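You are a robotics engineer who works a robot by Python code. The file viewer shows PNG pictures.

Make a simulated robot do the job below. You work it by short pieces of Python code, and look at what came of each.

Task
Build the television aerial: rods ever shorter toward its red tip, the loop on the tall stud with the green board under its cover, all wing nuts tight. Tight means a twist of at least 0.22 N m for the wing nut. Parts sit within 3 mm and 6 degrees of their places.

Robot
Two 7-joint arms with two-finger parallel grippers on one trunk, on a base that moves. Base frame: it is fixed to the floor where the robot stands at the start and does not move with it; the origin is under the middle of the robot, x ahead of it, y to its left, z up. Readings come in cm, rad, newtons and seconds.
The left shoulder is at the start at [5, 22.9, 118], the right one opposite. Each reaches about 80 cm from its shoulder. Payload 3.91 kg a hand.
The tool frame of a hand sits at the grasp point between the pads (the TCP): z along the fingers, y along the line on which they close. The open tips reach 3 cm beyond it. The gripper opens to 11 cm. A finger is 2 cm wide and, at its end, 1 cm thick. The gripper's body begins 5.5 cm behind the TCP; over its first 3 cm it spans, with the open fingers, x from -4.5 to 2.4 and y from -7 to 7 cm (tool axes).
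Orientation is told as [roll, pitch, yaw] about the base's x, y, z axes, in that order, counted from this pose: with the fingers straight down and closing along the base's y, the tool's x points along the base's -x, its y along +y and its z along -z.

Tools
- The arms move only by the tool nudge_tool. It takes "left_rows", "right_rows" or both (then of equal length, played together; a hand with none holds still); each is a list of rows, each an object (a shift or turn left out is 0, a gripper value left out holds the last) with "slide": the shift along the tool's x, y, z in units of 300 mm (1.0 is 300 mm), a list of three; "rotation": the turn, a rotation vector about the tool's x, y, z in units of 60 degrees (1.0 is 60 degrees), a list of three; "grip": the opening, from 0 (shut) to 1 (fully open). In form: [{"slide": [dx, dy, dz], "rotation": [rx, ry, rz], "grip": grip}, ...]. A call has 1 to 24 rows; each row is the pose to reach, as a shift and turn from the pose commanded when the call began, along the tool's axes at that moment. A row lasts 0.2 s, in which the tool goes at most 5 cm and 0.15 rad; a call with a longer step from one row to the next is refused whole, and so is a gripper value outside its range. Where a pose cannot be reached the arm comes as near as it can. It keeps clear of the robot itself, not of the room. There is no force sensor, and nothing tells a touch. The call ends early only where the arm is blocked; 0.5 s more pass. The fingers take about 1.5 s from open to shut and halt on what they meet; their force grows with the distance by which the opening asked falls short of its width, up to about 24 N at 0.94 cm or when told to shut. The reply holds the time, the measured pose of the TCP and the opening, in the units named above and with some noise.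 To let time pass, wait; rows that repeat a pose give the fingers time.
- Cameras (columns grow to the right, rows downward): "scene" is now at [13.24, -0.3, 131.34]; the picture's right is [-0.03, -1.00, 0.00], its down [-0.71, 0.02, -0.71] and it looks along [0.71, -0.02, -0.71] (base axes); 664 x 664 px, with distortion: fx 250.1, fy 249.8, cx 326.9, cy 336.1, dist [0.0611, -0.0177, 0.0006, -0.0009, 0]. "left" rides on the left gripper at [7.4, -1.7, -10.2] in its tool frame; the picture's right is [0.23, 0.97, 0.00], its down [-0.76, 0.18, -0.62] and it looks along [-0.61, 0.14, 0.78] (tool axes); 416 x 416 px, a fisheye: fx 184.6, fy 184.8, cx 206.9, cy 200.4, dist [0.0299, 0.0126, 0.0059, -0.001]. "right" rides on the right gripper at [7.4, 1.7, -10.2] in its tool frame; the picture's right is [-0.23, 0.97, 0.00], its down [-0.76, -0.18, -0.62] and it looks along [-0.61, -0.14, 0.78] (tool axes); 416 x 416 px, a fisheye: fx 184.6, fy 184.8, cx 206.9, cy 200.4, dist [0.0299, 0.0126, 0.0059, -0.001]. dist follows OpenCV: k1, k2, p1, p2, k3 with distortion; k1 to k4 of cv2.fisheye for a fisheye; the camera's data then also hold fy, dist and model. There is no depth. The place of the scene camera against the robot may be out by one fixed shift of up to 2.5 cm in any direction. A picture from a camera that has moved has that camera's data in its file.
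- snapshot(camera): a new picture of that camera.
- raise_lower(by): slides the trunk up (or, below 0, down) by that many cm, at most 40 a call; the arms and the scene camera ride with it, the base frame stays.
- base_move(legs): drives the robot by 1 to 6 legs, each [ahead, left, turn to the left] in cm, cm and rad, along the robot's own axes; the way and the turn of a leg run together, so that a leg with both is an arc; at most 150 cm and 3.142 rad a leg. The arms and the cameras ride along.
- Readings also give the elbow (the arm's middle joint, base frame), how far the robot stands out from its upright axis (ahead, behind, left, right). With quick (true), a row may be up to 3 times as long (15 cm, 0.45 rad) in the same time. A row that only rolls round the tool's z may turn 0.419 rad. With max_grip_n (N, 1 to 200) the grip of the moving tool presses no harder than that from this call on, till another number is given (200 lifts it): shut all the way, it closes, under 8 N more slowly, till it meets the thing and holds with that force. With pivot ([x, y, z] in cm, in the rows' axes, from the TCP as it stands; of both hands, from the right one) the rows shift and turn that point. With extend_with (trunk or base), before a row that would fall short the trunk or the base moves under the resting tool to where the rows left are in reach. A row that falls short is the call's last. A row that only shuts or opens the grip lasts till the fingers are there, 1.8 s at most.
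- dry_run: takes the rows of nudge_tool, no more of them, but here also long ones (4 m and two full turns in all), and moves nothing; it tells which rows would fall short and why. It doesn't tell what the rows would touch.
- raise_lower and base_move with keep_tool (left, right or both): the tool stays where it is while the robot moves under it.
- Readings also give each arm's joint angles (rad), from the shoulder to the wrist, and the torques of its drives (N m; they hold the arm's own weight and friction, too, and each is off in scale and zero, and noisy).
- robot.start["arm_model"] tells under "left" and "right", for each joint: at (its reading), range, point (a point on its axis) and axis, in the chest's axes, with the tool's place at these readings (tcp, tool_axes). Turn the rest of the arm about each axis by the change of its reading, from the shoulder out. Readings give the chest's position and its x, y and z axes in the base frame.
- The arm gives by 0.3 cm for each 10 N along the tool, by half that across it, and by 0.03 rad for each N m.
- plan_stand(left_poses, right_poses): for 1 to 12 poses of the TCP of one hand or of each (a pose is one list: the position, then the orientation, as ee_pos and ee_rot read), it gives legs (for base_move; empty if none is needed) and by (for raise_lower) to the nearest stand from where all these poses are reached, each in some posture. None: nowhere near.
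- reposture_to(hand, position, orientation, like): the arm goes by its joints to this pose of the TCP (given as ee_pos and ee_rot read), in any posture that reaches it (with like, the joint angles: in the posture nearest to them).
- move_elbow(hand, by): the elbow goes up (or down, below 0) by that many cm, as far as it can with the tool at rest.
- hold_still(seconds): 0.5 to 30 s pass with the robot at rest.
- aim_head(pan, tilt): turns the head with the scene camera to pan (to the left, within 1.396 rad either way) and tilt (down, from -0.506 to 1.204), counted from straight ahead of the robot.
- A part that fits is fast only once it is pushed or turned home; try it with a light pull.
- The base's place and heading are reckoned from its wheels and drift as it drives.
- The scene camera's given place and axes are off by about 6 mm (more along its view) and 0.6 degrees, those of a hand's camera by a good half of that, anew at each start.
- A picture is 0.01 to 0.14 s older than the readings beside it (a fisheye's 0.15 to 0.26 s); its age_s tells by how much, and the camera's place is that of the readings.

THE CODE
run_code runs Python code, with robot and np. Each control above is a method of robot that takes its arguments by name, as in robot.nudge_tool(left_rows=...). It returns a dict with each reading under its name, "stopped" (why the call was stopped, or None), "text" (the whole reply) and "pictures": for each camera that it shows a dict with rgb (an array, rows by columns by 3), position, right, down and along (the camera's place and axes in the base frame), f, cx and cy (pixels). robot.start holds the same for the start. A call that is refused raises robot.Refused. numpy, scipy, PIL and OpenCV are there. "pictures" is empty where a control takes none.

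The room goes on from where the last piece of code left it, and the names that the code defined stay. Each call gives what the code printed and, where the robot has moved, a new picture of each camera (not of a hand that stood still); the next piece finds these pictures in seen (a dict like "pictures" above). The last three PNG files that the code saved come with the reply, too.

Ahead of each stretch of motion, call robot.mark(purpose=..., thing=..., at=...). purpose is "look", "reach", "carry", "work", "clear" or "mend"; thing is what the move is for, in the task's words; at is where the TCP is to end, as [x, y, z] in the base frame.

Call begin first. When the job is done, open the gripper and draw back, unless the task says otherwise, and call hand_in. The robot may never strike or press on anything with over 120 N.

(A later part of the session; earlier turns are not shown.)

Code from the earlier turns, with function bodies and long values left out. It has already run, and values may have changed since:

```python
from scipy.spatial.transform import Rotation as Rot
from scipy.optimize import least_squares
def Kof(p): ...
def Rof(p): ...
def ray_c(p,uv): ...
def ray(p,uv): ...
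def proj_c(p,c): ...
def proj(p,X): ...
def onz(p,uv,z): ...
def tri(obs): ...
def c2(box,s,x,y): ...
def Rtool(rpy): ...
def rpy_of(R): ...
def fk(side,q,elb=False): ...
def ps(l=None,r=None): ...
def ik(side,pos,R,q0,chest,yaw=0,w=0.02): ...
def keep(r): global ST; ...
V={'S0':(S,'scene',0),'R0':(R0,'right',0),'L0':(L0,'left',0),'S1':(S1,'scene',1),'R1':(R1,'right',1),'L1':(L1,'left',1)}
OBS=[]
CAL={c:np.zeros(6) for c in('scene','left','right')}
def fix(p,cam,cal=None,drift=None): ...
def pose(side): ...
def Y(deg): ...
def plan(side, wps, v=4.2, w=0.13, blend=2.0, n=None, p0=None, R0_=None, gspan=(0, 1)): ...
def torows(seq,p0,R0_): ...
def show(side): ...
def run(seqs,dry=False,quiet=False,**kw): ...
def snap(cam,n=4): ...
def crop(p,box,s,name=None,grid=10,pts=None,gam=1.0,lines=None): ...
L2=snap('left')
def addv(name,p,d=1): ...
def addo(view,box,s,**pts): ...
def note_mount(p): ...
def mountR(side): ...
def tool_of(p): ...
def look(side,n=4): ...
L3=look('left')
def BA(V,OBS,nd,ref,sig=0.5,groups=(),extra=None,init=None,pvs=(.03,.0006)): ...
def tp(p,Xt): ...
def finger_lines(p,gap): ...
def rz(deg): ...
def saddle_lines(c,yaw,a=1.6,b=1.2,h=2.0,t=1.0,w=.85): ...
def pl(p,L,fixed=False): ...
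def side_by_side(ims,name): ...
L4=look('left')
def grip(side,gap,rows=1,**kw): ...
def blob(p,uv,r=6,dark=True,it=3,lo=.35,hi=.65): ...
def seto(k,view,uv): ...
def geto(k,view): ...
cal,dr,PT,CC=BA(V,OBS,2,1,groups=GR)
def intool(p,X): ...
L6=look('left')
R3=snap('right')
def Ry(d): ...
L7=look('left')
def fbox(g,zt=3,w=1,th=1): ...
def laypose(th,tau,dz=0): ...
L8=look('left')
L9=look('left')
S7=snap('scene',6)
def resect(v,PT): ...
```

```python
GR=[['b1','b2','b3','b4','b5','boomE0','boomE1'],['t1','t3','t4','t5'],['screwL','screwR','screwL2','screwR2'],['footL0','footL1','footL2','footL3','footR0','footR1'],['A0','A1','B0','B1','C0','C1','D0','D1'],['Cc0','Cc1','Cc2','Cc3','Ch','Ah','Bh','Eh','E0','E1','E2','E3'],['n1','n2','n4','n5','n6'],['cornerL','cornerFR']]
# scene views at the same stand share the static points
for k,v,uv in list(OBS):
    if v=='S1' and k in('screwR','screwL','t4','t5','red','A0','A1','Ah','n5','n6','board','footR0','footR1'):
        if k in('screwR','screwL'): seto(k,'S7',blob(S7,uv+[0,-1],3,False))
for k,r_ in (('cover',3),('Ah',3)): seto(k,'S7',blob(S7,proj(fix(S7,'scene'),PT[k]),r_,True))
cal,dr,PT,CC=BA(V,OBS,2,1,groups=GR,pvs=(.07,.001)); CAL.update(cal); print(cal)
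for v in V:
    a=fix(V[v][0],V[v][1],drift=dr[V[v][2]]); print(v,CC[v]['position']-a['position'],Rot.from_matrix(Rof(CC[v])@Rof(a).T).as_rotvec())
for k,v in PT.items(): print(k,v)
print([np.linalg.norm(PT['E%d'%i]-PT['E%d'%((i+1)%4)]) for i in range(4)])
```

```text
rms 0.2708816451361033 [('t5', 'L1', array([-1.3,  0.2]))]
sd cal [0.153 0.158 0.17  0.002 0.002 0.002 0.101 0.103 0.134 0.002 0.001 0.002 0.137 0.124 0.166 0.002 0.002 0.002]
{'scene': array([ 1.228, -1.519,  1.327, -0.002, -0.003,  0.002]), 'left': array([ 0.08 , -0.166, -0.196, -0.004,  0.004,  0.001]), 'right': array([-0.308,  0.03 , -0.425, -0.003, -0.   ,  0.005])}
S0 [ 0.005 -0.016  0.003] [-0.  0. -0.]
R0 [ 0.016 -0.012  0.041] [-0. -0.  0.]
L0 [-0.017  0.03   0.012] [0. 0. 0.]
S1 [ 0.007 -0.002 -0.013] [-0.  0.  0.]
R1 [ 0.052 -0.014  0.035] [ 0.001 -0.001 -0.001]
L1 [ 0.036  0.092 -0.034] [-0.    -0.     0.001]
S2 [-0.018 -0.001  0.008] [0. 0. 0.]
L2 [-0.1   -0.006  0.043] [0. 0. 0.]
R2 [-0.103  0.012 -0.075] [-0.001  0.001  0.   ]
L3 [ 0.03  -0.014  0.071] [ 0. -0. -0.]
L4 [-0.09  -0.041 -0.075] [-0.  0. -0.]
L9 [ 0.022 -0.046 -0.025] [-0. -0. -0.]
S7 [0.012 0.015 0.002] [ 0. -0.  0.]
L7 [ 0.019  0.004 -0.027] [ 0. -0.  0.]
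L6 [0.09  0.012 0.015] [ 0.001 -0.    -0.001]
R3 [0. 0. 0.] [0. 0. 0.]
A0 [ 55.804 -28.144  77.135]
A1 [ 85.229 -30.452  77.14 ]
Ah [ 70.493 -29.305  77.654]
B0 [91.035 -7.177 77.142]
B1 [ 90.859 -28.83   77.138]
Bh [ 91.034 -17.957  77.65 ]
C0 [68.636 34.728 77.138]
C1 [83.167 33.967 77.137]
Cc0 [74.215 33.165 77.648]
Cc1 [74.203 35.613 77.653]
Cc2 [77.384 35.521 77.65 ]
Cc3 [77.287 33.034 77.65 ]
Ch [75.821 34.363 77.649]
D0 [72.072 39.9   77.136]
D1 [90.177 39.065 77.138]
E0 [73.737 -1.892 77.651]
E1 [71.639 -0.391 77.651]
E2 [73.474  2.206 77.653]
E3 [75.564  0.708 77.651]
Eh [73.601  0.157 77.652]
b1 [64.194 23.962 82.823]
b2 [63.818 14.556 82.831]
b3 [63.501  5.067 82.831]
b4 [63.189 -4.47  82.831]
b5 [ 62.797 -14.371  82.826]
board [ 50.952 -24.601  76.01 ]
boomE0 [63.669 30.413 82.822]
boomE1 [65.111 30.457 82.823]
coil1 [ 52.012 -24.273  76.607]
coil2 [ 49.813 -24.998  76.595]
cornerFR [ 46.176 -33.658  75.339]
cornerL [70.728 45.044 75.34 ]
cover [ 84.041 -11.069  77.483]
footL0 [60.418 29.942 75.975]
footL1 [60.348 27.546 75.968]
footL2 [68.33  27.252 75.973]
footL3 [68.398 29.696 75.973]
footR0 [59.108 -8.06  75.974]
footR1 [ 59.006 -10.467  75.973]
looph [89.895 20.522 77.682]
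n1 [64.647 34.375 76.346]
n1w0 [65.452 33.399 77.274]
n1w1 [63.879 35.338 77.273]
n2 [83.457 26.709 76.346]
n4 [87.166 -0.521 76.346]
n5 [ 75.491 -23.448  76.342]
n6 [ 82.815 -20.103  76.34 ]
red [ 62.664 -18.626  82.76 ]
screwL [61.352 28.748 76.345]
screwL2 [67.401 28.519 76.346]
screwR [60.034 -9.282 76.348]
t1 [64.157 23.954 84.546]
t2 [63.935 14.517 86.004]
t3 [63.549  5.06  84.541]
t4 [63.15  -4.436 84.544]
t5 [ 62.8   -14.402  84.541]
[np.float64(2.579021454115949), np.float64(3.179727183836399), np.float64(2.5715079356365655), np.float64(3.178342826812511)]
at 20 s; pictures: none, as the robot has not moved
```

```python
def uvec(d): return np.array([np.cos(np.radians(d)),np.sin(np.radians(d)),0])
Eh=onz(fix(L9,'left'),geto('Eh','L9'),77.65); g=Eh+3.4*uvec(54.8); g[2]=79.05; print(Eh,g)
robot.mark(purpose="mend",thing="shortest rod",at=g.tolist())
r=run({'left':plan('left',[(g,Y(54.8),2.6)],v=2)})
r=grip('left',0); L10=look('left')
crop(L10,(160,20,290,215),5.5,'a.png',gam=.6)
```

```text
[73.575  0.209 77.65 ] [75.535  2.988 79.05 ]
left [75.54, 3.13, 78.98] [ 0.   -0.17 54.89] gap 2.57 q [1.37, 0.145, -1.602, 1.077, -1.723, 1.426, -1.243] tq [13.83, -0.2, 4.57, 0.37, 0.19, 0.04, 0.23] elb [56.3, 26.01, 102.71]
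t 21.9 rows 4 chest [21.22, 0.13, 108.88]
left [75.5, 3.1, 78.98] [ 0.   -0.17 54.77] gap 0.62 q [1.37, 0.145, -1.602, 1.077, -1.721, 1.426, -1.243] tq [13.59, 0.14, 4.45, 0.49, 0.08, -0.1, 0.21] elb [56.3, 25.77, 102.52]
left tool from cam [75.406  2.875 79.017] [ 0.083 -0.264 54.794]
at 23 s; pictures: scene, left, a.png
```

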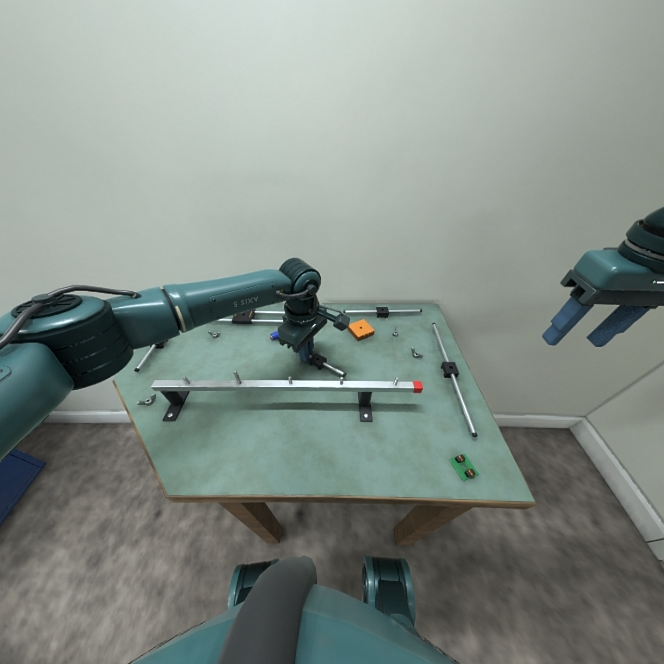

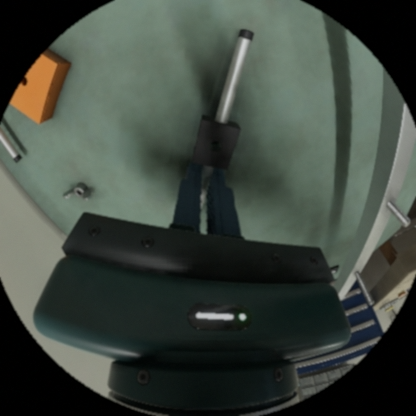

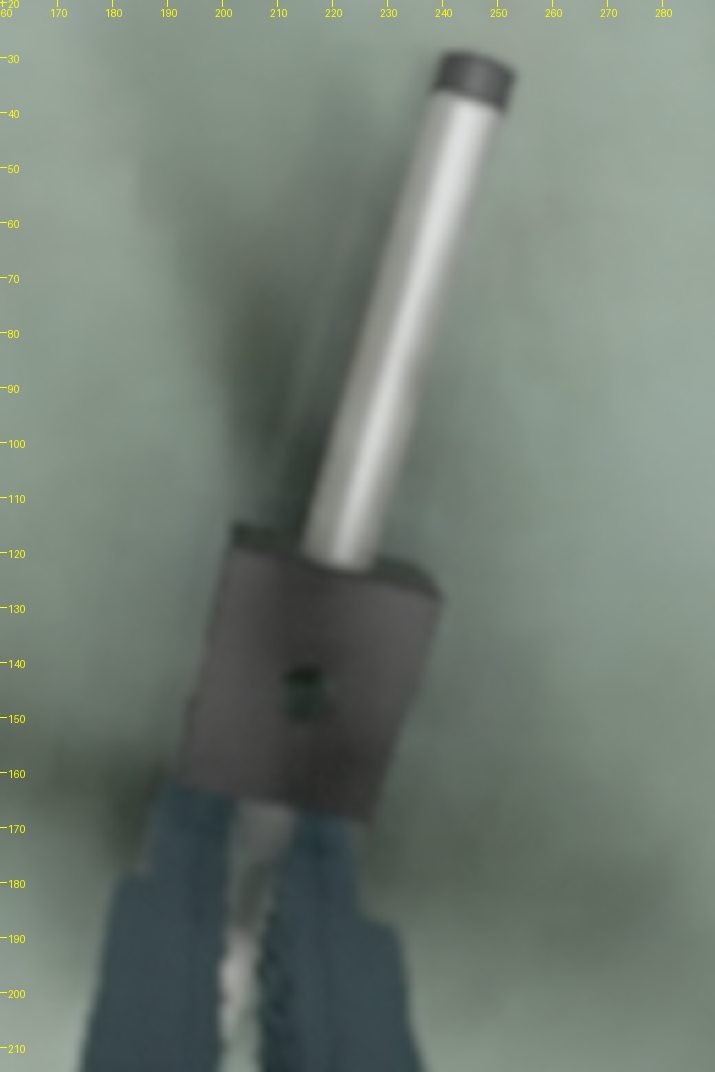

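```python
t,R=pose('left')
robot.mark(purpose="carry",thing="shortest rod",at=[66.2,-14.5,86])
r=run({'left':plan('left',[(t+[0,0,3],Y(54.8),0)],v=1.5)}); L11=look('left')
side_by_side([crop(L10,(180,20,270,200),5.5,gam=.6),crop(L11,(180,20,270,200),5.5,gam=.6)],'a.png')
```

```text
left [75.62, 3.2, 81.9] [ 0.06 -0.29 54.89] gap 0.62 q [1.415, 0.159, -1.581, 1.114, -1.696, 1.473, -1.229] tq [15.38, -0.53, 5.41, 0.11, 0.11, 0.11, 0.25] elb [56.61, 26.29, 104.1]
t 23.8 rows 4 chest [21.25, 0.12, 108.88]
left tool from cam [75.541  2.974 81.846] [-0.127 -0.309 54.875]
at 24 s; pictures: scene, left, a.png
```

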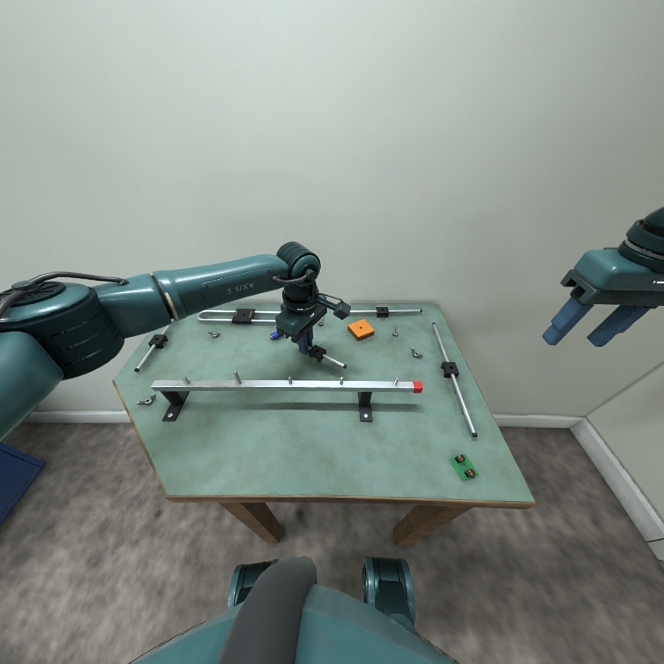

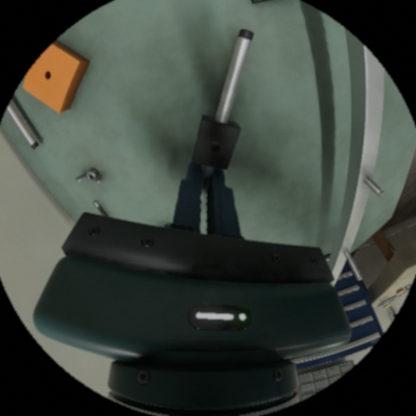

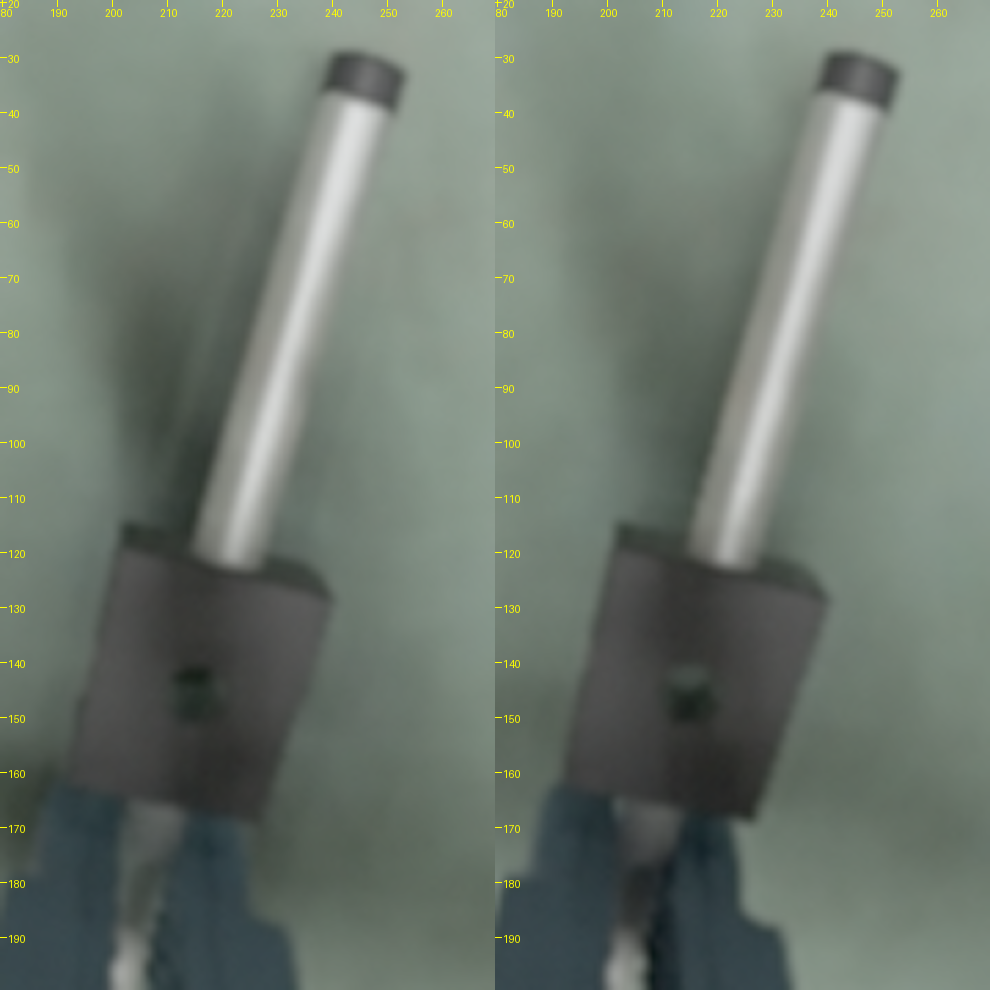

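```python
BY=np.degrees(np.arctan2(-(PT['b1'][0]-PT['b5'][0]),PT['b1'][1]-PT['b5'][1])); print('boom yaw',BY)
t,R=pose('left')
sq={'left':plan('left',[([74.5,1.5,88.8],Y(42),0),([66.4,-9,89.3],Y(BY),0)],v=3.5,blend=1.5)}
for p_,R_,g in sq['left']: print(p_,p_+R_@[10.8,0,2.4])
r=run(sq); L12=look('left')
crop(L12,(80,20,350,215),4.5,'a.png',gam=.7,pts=proj(fix(L12,'left'),np.array([PT[k] for k in('t5','b5','t4','b4','red','screwR')])))
```

```text
boom yaw -2.08733036408145
[75.415  2.795 82.69 ] [68.973 -5.859 80.239]
[75.035  2.257 85.219] [67.902 -5.843 82.788]
[74.407  1.392 88.125] [66.429 -5.887 85.723]
[73.216 -0.164 88.872] [64.372 -6.362 86.472]
[71.855 -1.929 88.963] [62.284 -6.933 86.563]
[70.491 -3.697 89.047] [60.354 -7.422 86.647]
[69.127 -5.465 89.132] [58.594 -7.849 86.732]
[67.764 -7.232 89.216] [57.01  -8.236 86.816]
[66.741 -8.558 89.279] [55.941 -8.514 86.879]
[66.4 -9.  89.3] [55.607 -8.607 86.9  ]
left [66.45, -8.94, 89.35] [-0.4   0.46 -2.12] gap 0.62 q [1.534, -0.051, -1.538, 1.267, -1.607, 1.59, -1.869] tq [14.18, -0.11, 5.51, 0.18, 0.06, 0.15, 0.18] elb [56.9, 19.5, 107.95]
t 26.3 rows 10 chest [21.25, 0.13, 108.88]
left tool from cam [66.388 -8.935 89.409] [-0.308  0.324 -2.102]
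at 26 s; pictures: scene, left, a.png
```

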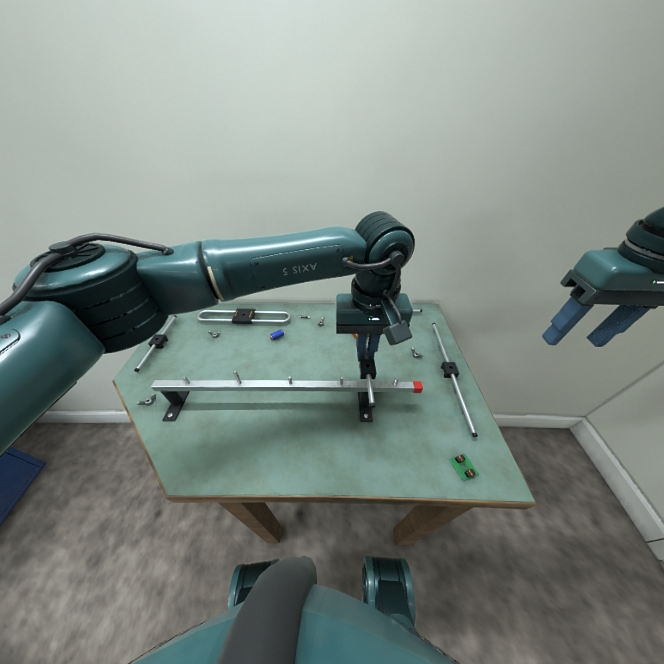

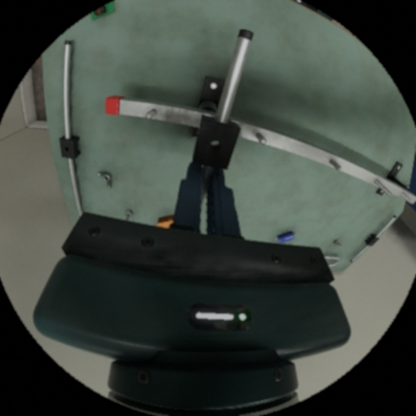

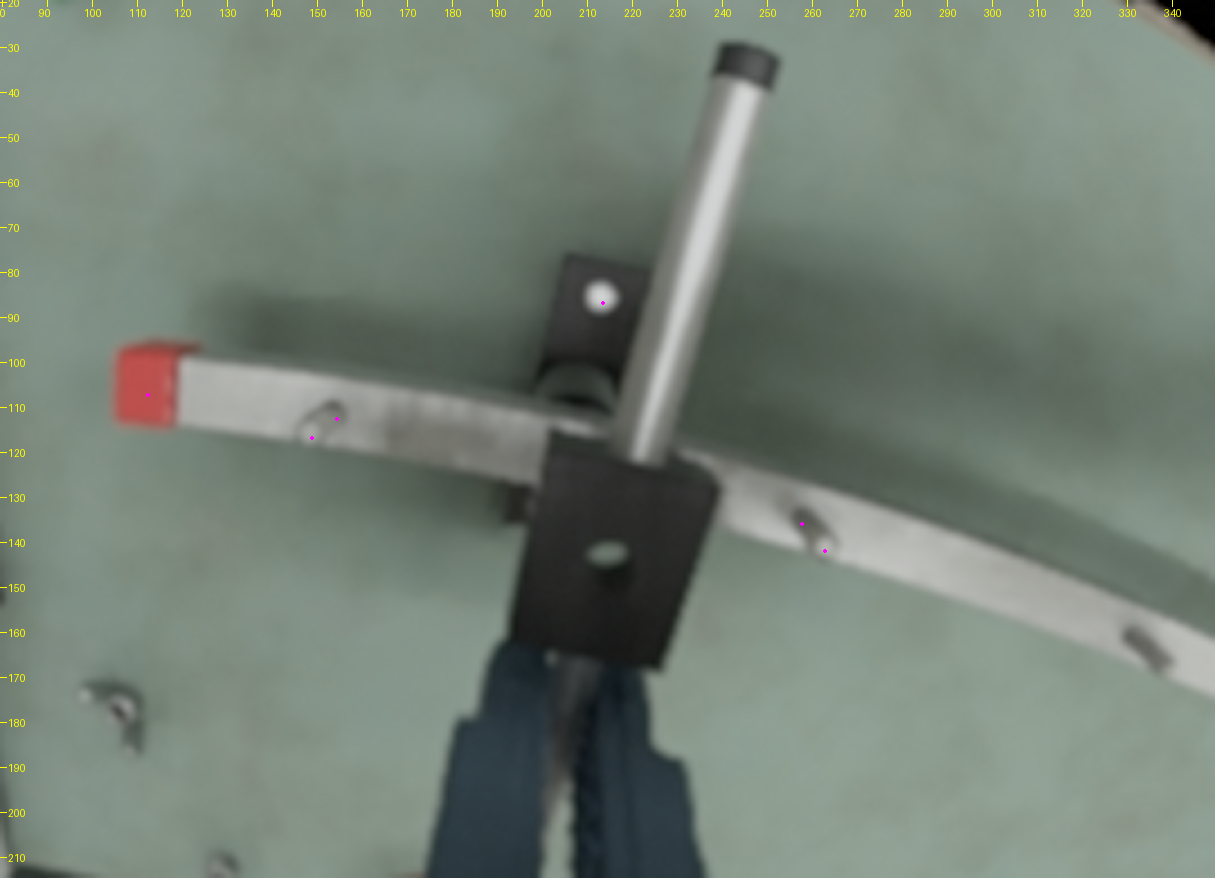

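```python
def circ(c,r,n=24): 
    a=np.linspace(0,2*np.pi,n+1); return np.array(c)+r*np.c_[np.cos(a),np.sin(a),0*a]
def stud_lines(t,zb=82.83,r=.3): return [circ(t,r),circ([t[0],t[1],zb],r)]
BW=.75
def boom_lines(t,yaw=None,zb=82.83,l=(-5,12)):
    yaw=BY if yaw is None else yaw; c=np.array([t[0],t[1],zb])
    return [c+np.array([[s*BW,y,0] for y in np.linspace(*l,10)])@rz(yaw).T for s in(-1,1)]
def top_lines(c,yaw,a=1.6,b=1.3,r=.42):
    return [np.array(c)+np.array([[-a,-b,0],[a,-b,0],[a,b,0],[-a,b,0],[-a,-b,0]])@rz(yaw).T,circ(c,r)]
side_by_side([crop(L12,(135,95,170,130),18,gam=1,grid=5),crop(L12,(135,95,170,130),18,gam=1,grid=5,lines=pl(L12,stud_lines(PT['t5'])+boom_lines(PT['t5'])))],'a.png')
side_by_side([crop(L12,(243,120,278,155),18,gam=1,grid=5),crop(L12,(243,120,278,155),18,gam=1,grid=5,lines=pl(L12,stud_lines(PT['t4'])+boom_lines(PT['t4'])))],'b.png')
HT=intool(L10,onz(fix(L10,'left'),[215,145.6],77.65)); print(HT)
def held_lines(p,HT,**k):
    return [tp(p,l) for l in top_lines(HT,0,**k)]
side_by_side([crop(L11,(185,108,248,175),11,gam=.5,grid=5,lines=pl(L11,held_lines(L11,HT))),crop(L12,(185,108,248,175),11,gam=.5,grid=5,lines=pl(L12,held_lines(L12,HT)))],'c.png')
```

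```text
[ 3.267 -0.072  1.351]
at 26 s; pictures: a.png, b.png, c.png
```

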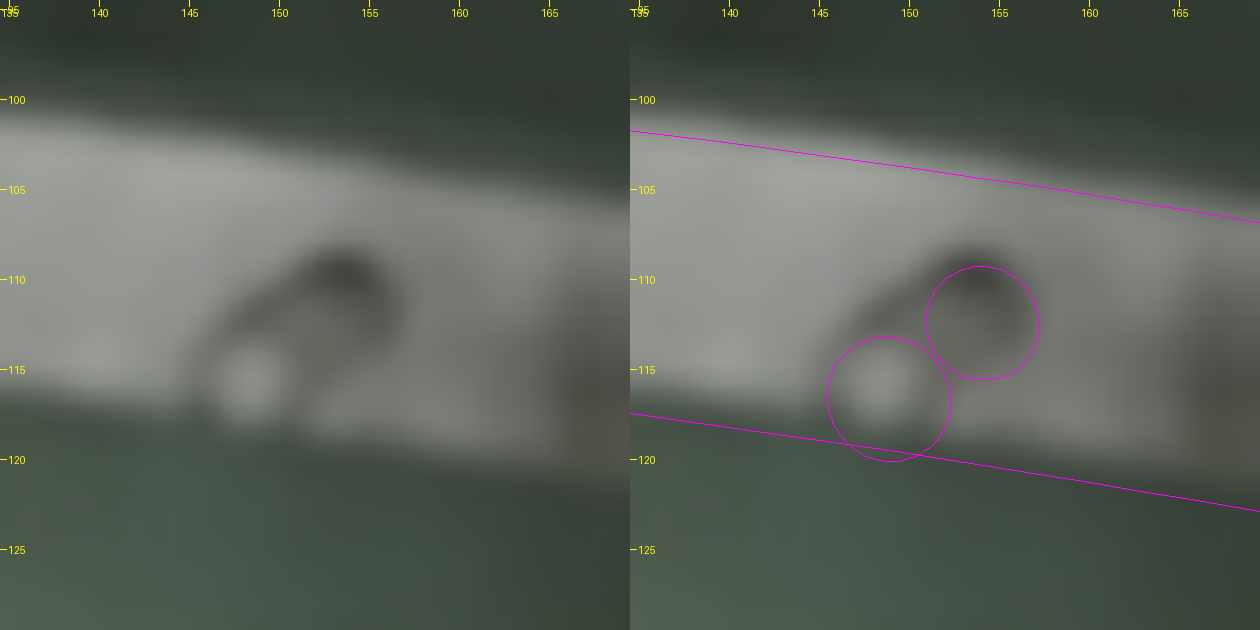

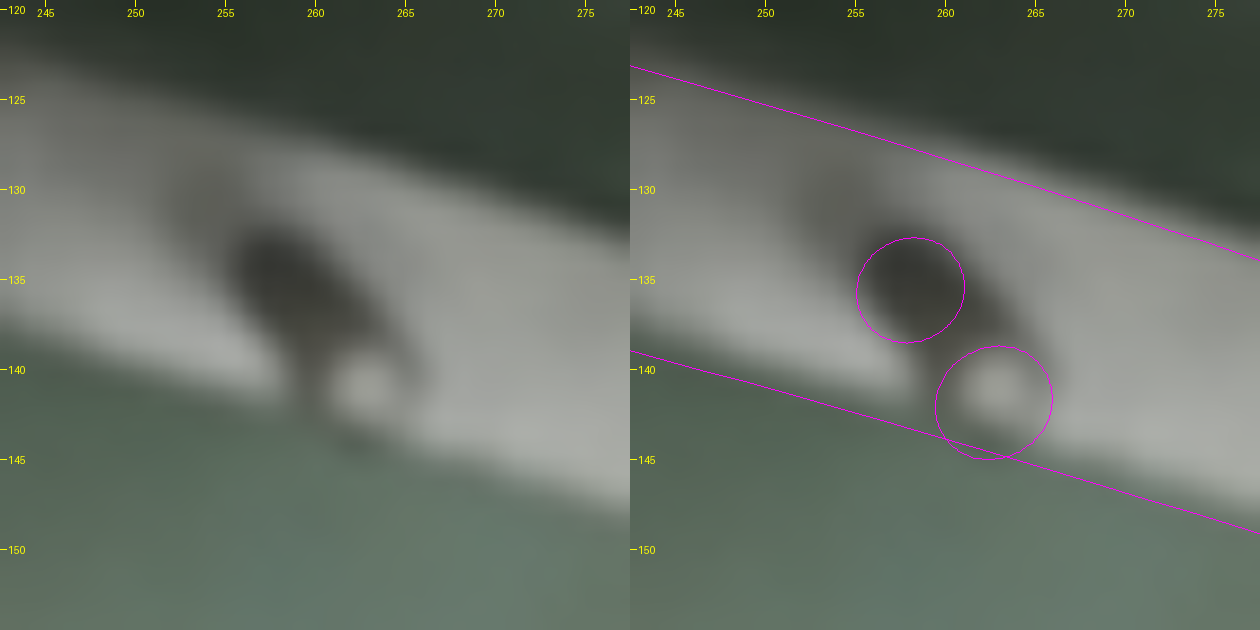

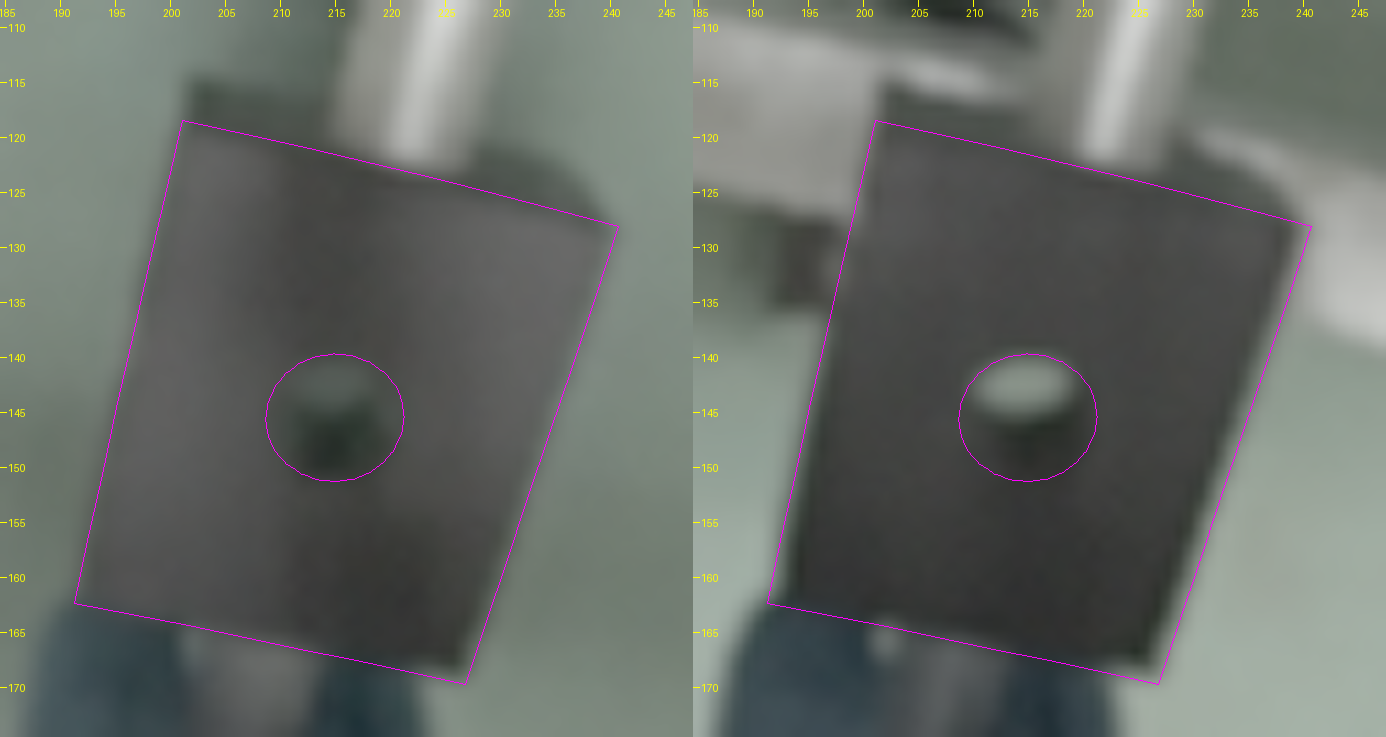

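```python
from scipy.ndimage import map_coordinates
def edge_at(g,uv,n,half=3.0,sign=1):
    s=np.arange(-half,half+.01,.1); tng=np.array([-n[1],n[0]]); prof=0
    for k in(-1,0,1):
        P=uv+s[:,None]*n+k*tng; prof=prof+map_coordinates(g,[P[:,1],P[:,0]],order=3,prefilter=False)/3
    d=sign*np.gradient(prof,s); i=np.argmax(d)
    if i in(0,len(s)-1) or d[i]<=0: return None
    w=np.clip(d-.5*d[i],0,None); lo=i;hi=i
    while lo>0 and w[lo-1]>0: lo-=1
    while hi<len(s)-1 and w[hi+1]>0: hi+=1
    return (w[lo:hi+1]*s[lo:hi+1]).sum()/w[lo:hi+1].sum(),d[i]
def boomfit(p,t,ys,yaw=None,zb=82.83,half=3.0,verbose=True):
    # lateral shift of the boom (across it) at offsets ys along it from stud t
    yaw=BY if yaw is None else yaw; q=fix(p,p['cam']); g=p['rgb'].mean(2); c=np.array([t[0],t[1],zb]); out=[]
    for y in ys:
        o=[]
        for s in(-1,1):
            X=c+np.array([[s*BW,y,0],[s*BW+.1,y,0],[s*BW,y+.1,0]])@rz(yaw).T; U=proj(q,X); tn=U[2]-U[0]; n=np.array([-tn[1],tn[0]]); n/=np.linalg.norm(n)
            k=(U[1]-U[0])@n/.1
            if k<0:n=-n;k=-k
            e=edge_at(g,U[0],n,half,-s) if (U[0]>5).all() and (U[0]<410).all() else None; o.append(np.nan if e is None else e[0]/k)
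        out.append([y]+o+[np.mean(o)])
    out=np.array(out)
    if verbose: print(out.T)
    return out
o=boomfit(L12,PT['t5'],[-3,-2,-1,1,2,3,8.5,11.5,13,15])
HT=np.array([3.28,-.085,1.35])
T5=onz(fix(L12,'left'),[148.5,115.8],84.54); print(T5)
def place_pose(T,HT,yaw,z):
    R=Y(yaw); p=np.array(T)-R@HT; p[2]=z; return p,R,0
r=run({'left':plan('left',[place_pose(T5,HT,BY,87.55)],v=2)}); L13=look('left')
o=boomfit(L13,PT['t5'],[-3.2,-2.8,-2.4,2.8,3.4,4,5,6,8])
t,R=tool_of(L13); print('hole',t+R@HT)
crop(L13,(140,95,320,180),7.5,'a.png',gam=.7,lines=pl(L13,held_lines(L13,HT)+stud_lines(T5)+boom_lines(T5)+stud_lines(PT['t4']+T5-PT['t5'])),grid=10)
crop(L13,(185,108,248,175),13,'b.png',gam=.6,grid=5)
```

```text
[[-3.    -2.    -1.     1.     2.     3.     8.5   11.5   13.    15.   ]
 [-0.097 -0.09  -0.1   -0.091 -0.102 -0.089 -0.078 -0.103 -0.1   -0.095]
 [-0.177 -0.161 -0.171 -0.155 -0.133 -0.142 -0.207 -0.171 -0.167 -0.166]
 [-0.137 -0.125 -0.135 -0.123 -0.117 -0.115 -0.143 -0.137 -0.133 -0.13 ]]
[ 62.725 -14.445  84.54 ]
left [66.11, -14.41, 87.65] [-0.29  0.   -2.06] gap 0.62 q [1.511, -0.246, -1.564, 1.044, -1.632, 1.555, -1.894] tq [13.41, 0.25, 5.24, 0.37, 0.11, 0.02, 0.25] elb [55.86, 13.86, 107.03]
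t 27.8 rows 5 chest [21.25, 0.13, 108.88]
left tool from cam [ 66.037 -14.567  87.619] [-0.229 -0.123 -2.049]
[[-3.2   -2.8   -2.4    2.8    3.4    4.     5.     6.     8.   ]
 [ 0.065    nan  0.093  0.045  0.048  0.039  0.027  0.026  0.028]
 [ 0.039  0.035  0.031    nan  0.004 -0.015 -0.024 -0.029 -0.041]
 [ 0.052    nan  0.062    nan  0.026  0.012  0.001 -0.001 -0.007]]
hole [ 62.759 -14.54   86.262]
at 28 s; pictures: scene, left, a.png, b.png
```

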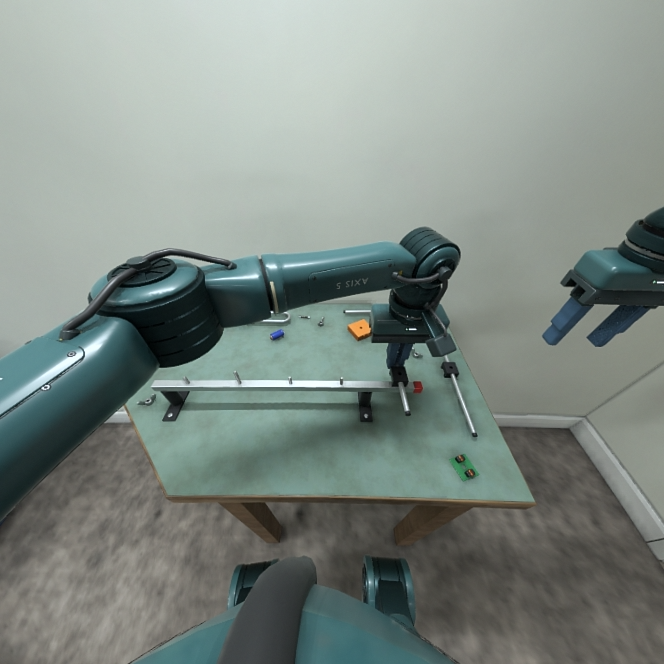

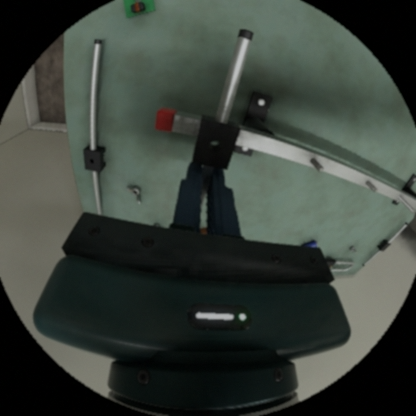

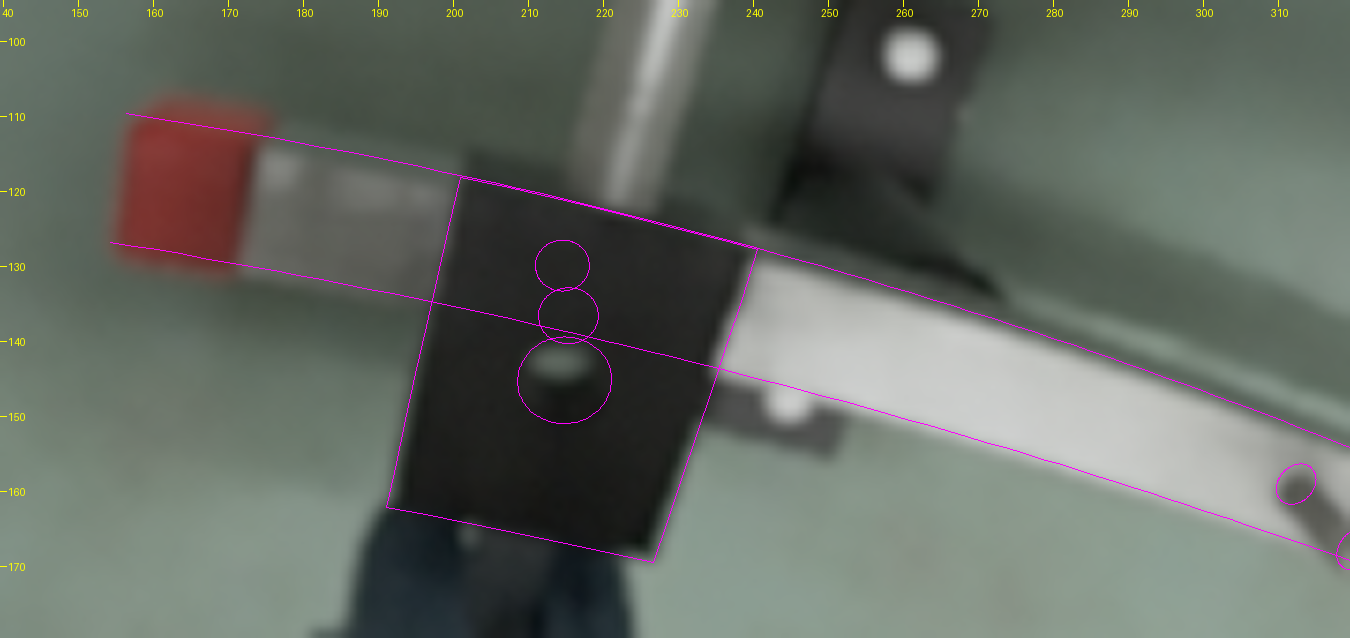

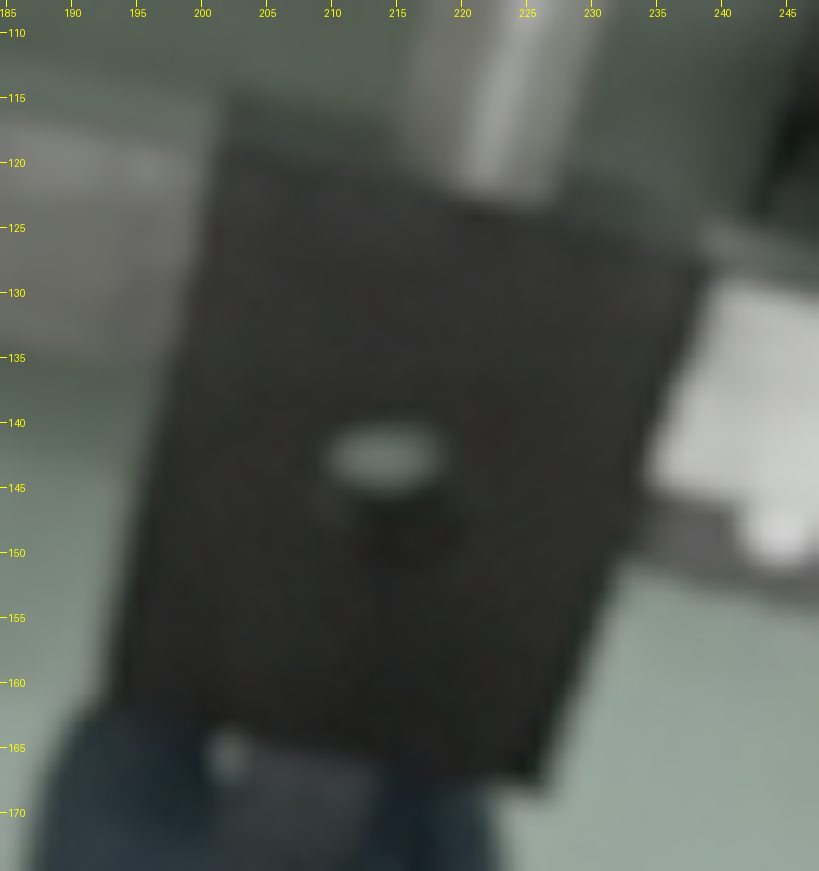

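```python
for p in (L12,L13):
    q=fix(p,'left'); b=blob(p,proj(q,PT['screwR']),6,False); print('screwR',onz(q,b,76.35)-PT['screwR'])
side_by_side([crop(L13,(300,148,335,183),18,gam=1,grid=5),crop(L13,(300,148,335,183),18,gam=1,grid=5,lines=pl(L13,stud_lines(PT['t4'])+boom_lines(PT['t4'])))],'a.png')
def red_lines(c,a=.83,b=.7): return top_lines(c,BY,a,b,.02)
rc=PT['red']+[0,0,.15]
side_by_side([crop(L12,(97,88,132,123),18,gam=1,grid=5,lines=pl(L12,red_lines(rc))),crop(L13,(146,102,181,137),18,gam=.7,grid=5,lines=pl(L13,red_lines(rc)))],'b.png')
print(PT['t5'],PT['t4'])
```

```text
screwR [-0.147 -0.067  0.002]
screwR [ 0.027 -0.078  0.002]
[ 62.8   -14.402  84.541] [63.15  -4.436 84.544]
at 28 s; pictures: a.png, b.png
```

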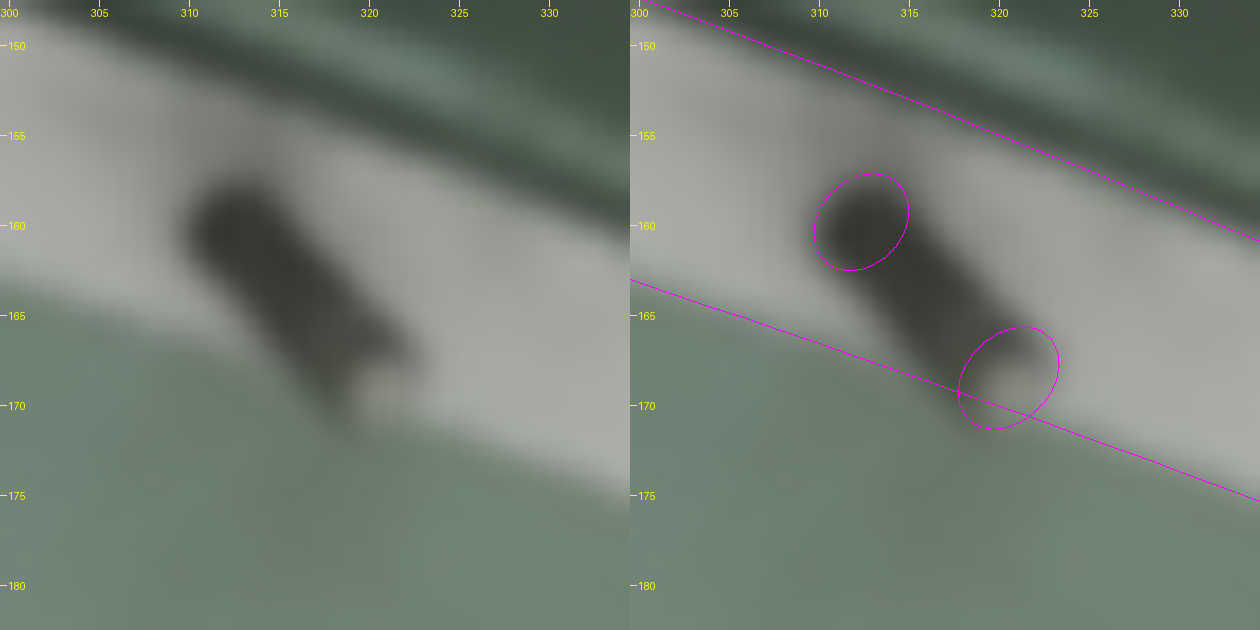

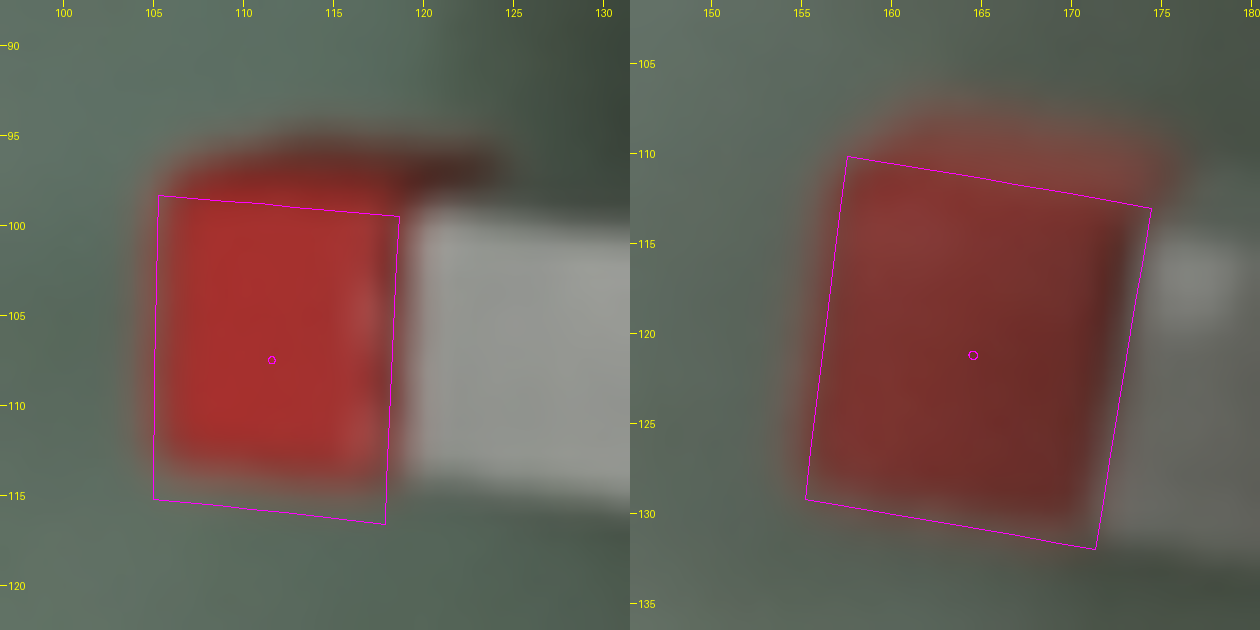

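```python
t,R=pose('left'); d=np.array([.08,.07,0])
seq=[(t+d+[0,0,dz],R,0) for dz in(-.15,-.45,-.85,-1.3,-1.75,-2.1,-2.3)]
r=run({'left':seq}); L14=look('left'); S8=snap('scene'); R4=snap('right')
t,R=tool_of(L14); print('hole',t+R@HT)
crop(L14,(150,20,300,190),6,'a.png',gam=.6,lines=pl(L14,held_lines(L14,HT)+stud_lines([62.8,-14.45,84.54])))
side_by_side([crop(S8,(380,350,430,430),10,gam=.6),crop(R4,(320,50,400,150),8,gam=.7)],'b.png')
```

```text
left [66.14, -14.3, 85.41] [-0.29 -0.06 -2.01] gap 0.62 q [1.473, -0.241, -1.593, 1.044, -1.655, 1.518, -1.895] tq [12.67, -0.65, 4.74, 0.89, 0.58, 0.26, 0.24] elb [55.39, 14.01, 105.88]
t 29.7 rows 7 chest [21.26, 0.12, 108.88]
left tool from cam [ 66.104 -14.356  85.301] [-0.249 -0.223 -2.01 ]
hole [ 62.828 -14.332  83.939]
at 30 s; pictures: scene, left, a.png, b.png
```

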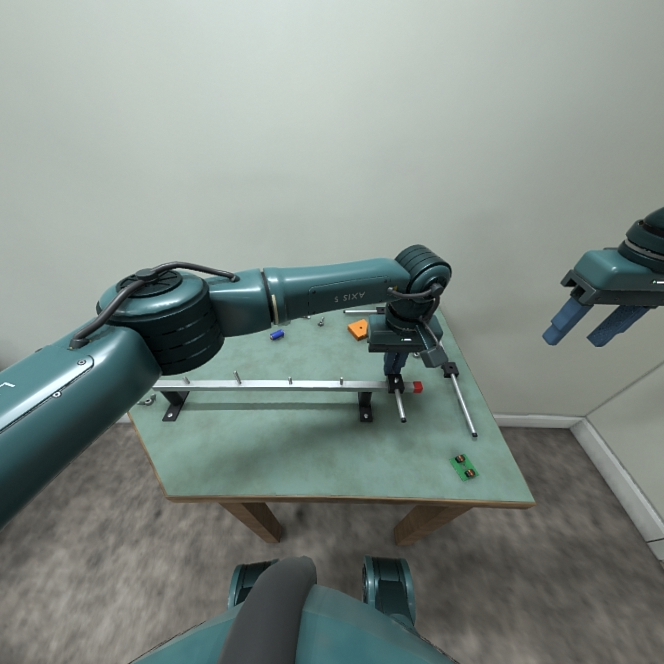

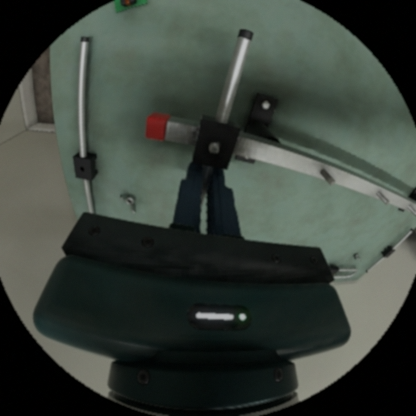

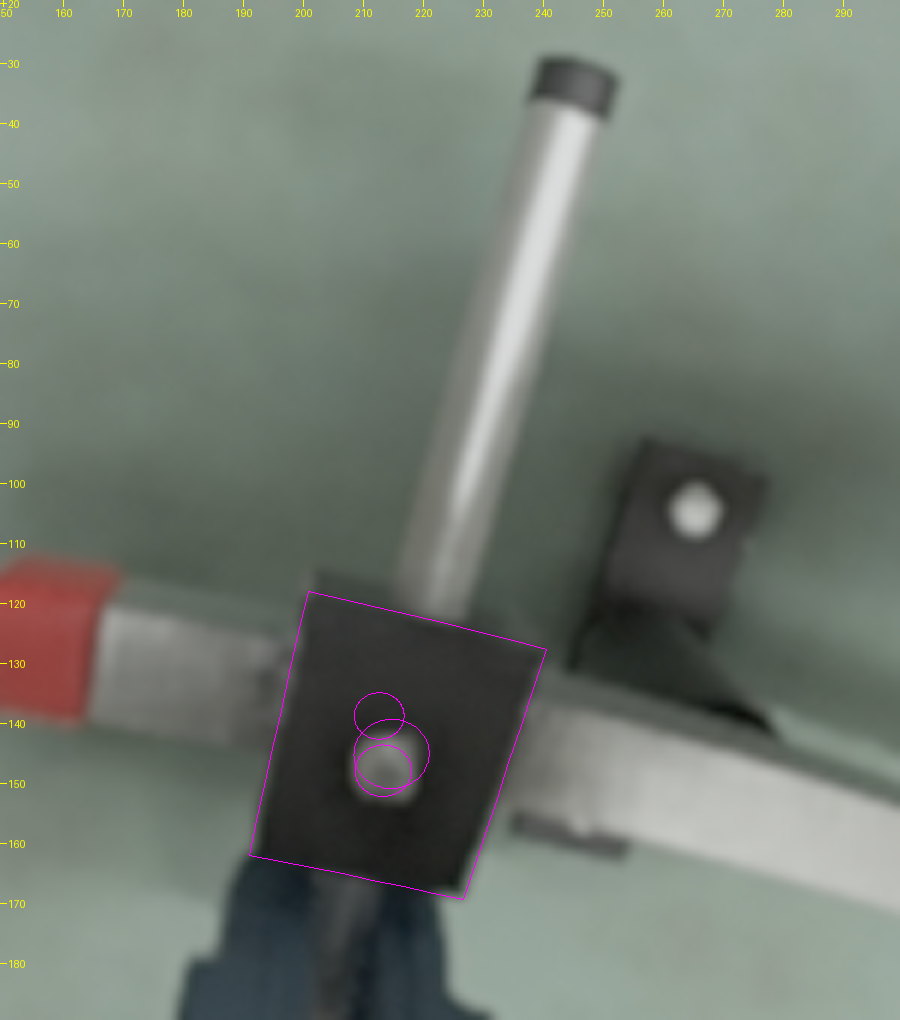

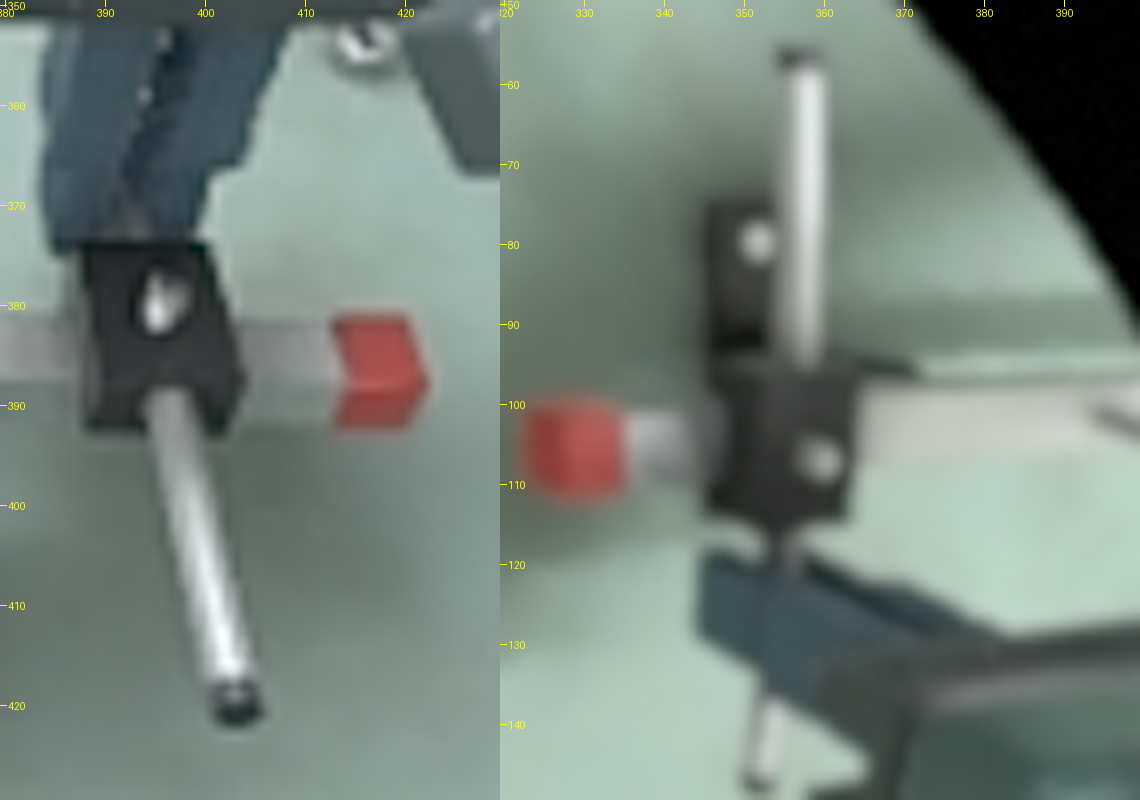

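```python
robot.mark(purpose="clear",thing="shortest rod",at=[66.1,-14.3,91])
r=grip('left',2.8)
t,R=pose('left')
robot.mark(purpose="reach",thing="second shortest rod",at=[80,38.5,88])
sq={'left':plan('left',[(t+[0,0,6.5],R,2.8),([70,0,92],Y(-2),2.8),([77,28,91],Y(-2.6),2.8),([80,38.5,88],Y(-2.6),2.8)],blend=2)}
run(sq,dry=True); r=run(sq); L15=look('left'); S9=snap('scene')
crop(S9,(340,340,450,430),9,'a.png',gam=.7)
print(ps(l=[[84.5,39.3,79,0,0,-.046],[89.9,24.5,79.5,0,0,1.57],[66.5,-4.5,85.3,0,0,0]]))
```

```text
left [65.97, -14.31, 85.29] [ 0.17 -0.17 -2.18] gap 2.85 q [1.475, -0.246, -1.597, 1.042, -1.653, 1.524, -1.892] tq [12.96, -0.15, 5.28, -0.06, 0.13, 0.06, 0.17] elb [55.44, 13.94, 106.0]
17 every row is in reach
left [79.89, 38.5, 88.08] [-0.29  0.06 -2.64] gap 2.85 q [1.504, 0.742, -1.501, 0.955, -1.62, 1.564, -2.981] tq [14.85, 1.51, 4.65, 0.19, 0.02, 0.02, 0.25] elb [50.46, 43.05, 107.36]
t 34.5 rows 17 chest [21.24, 0.12, 108.88]
left tool from cam [79.725 38.436 88.037] [-0.365  0.014 -2.61 ]
([[0.0, 0.0, -1.047]], -10.0)
at 34 s; pictures: scene, left, a.png
```

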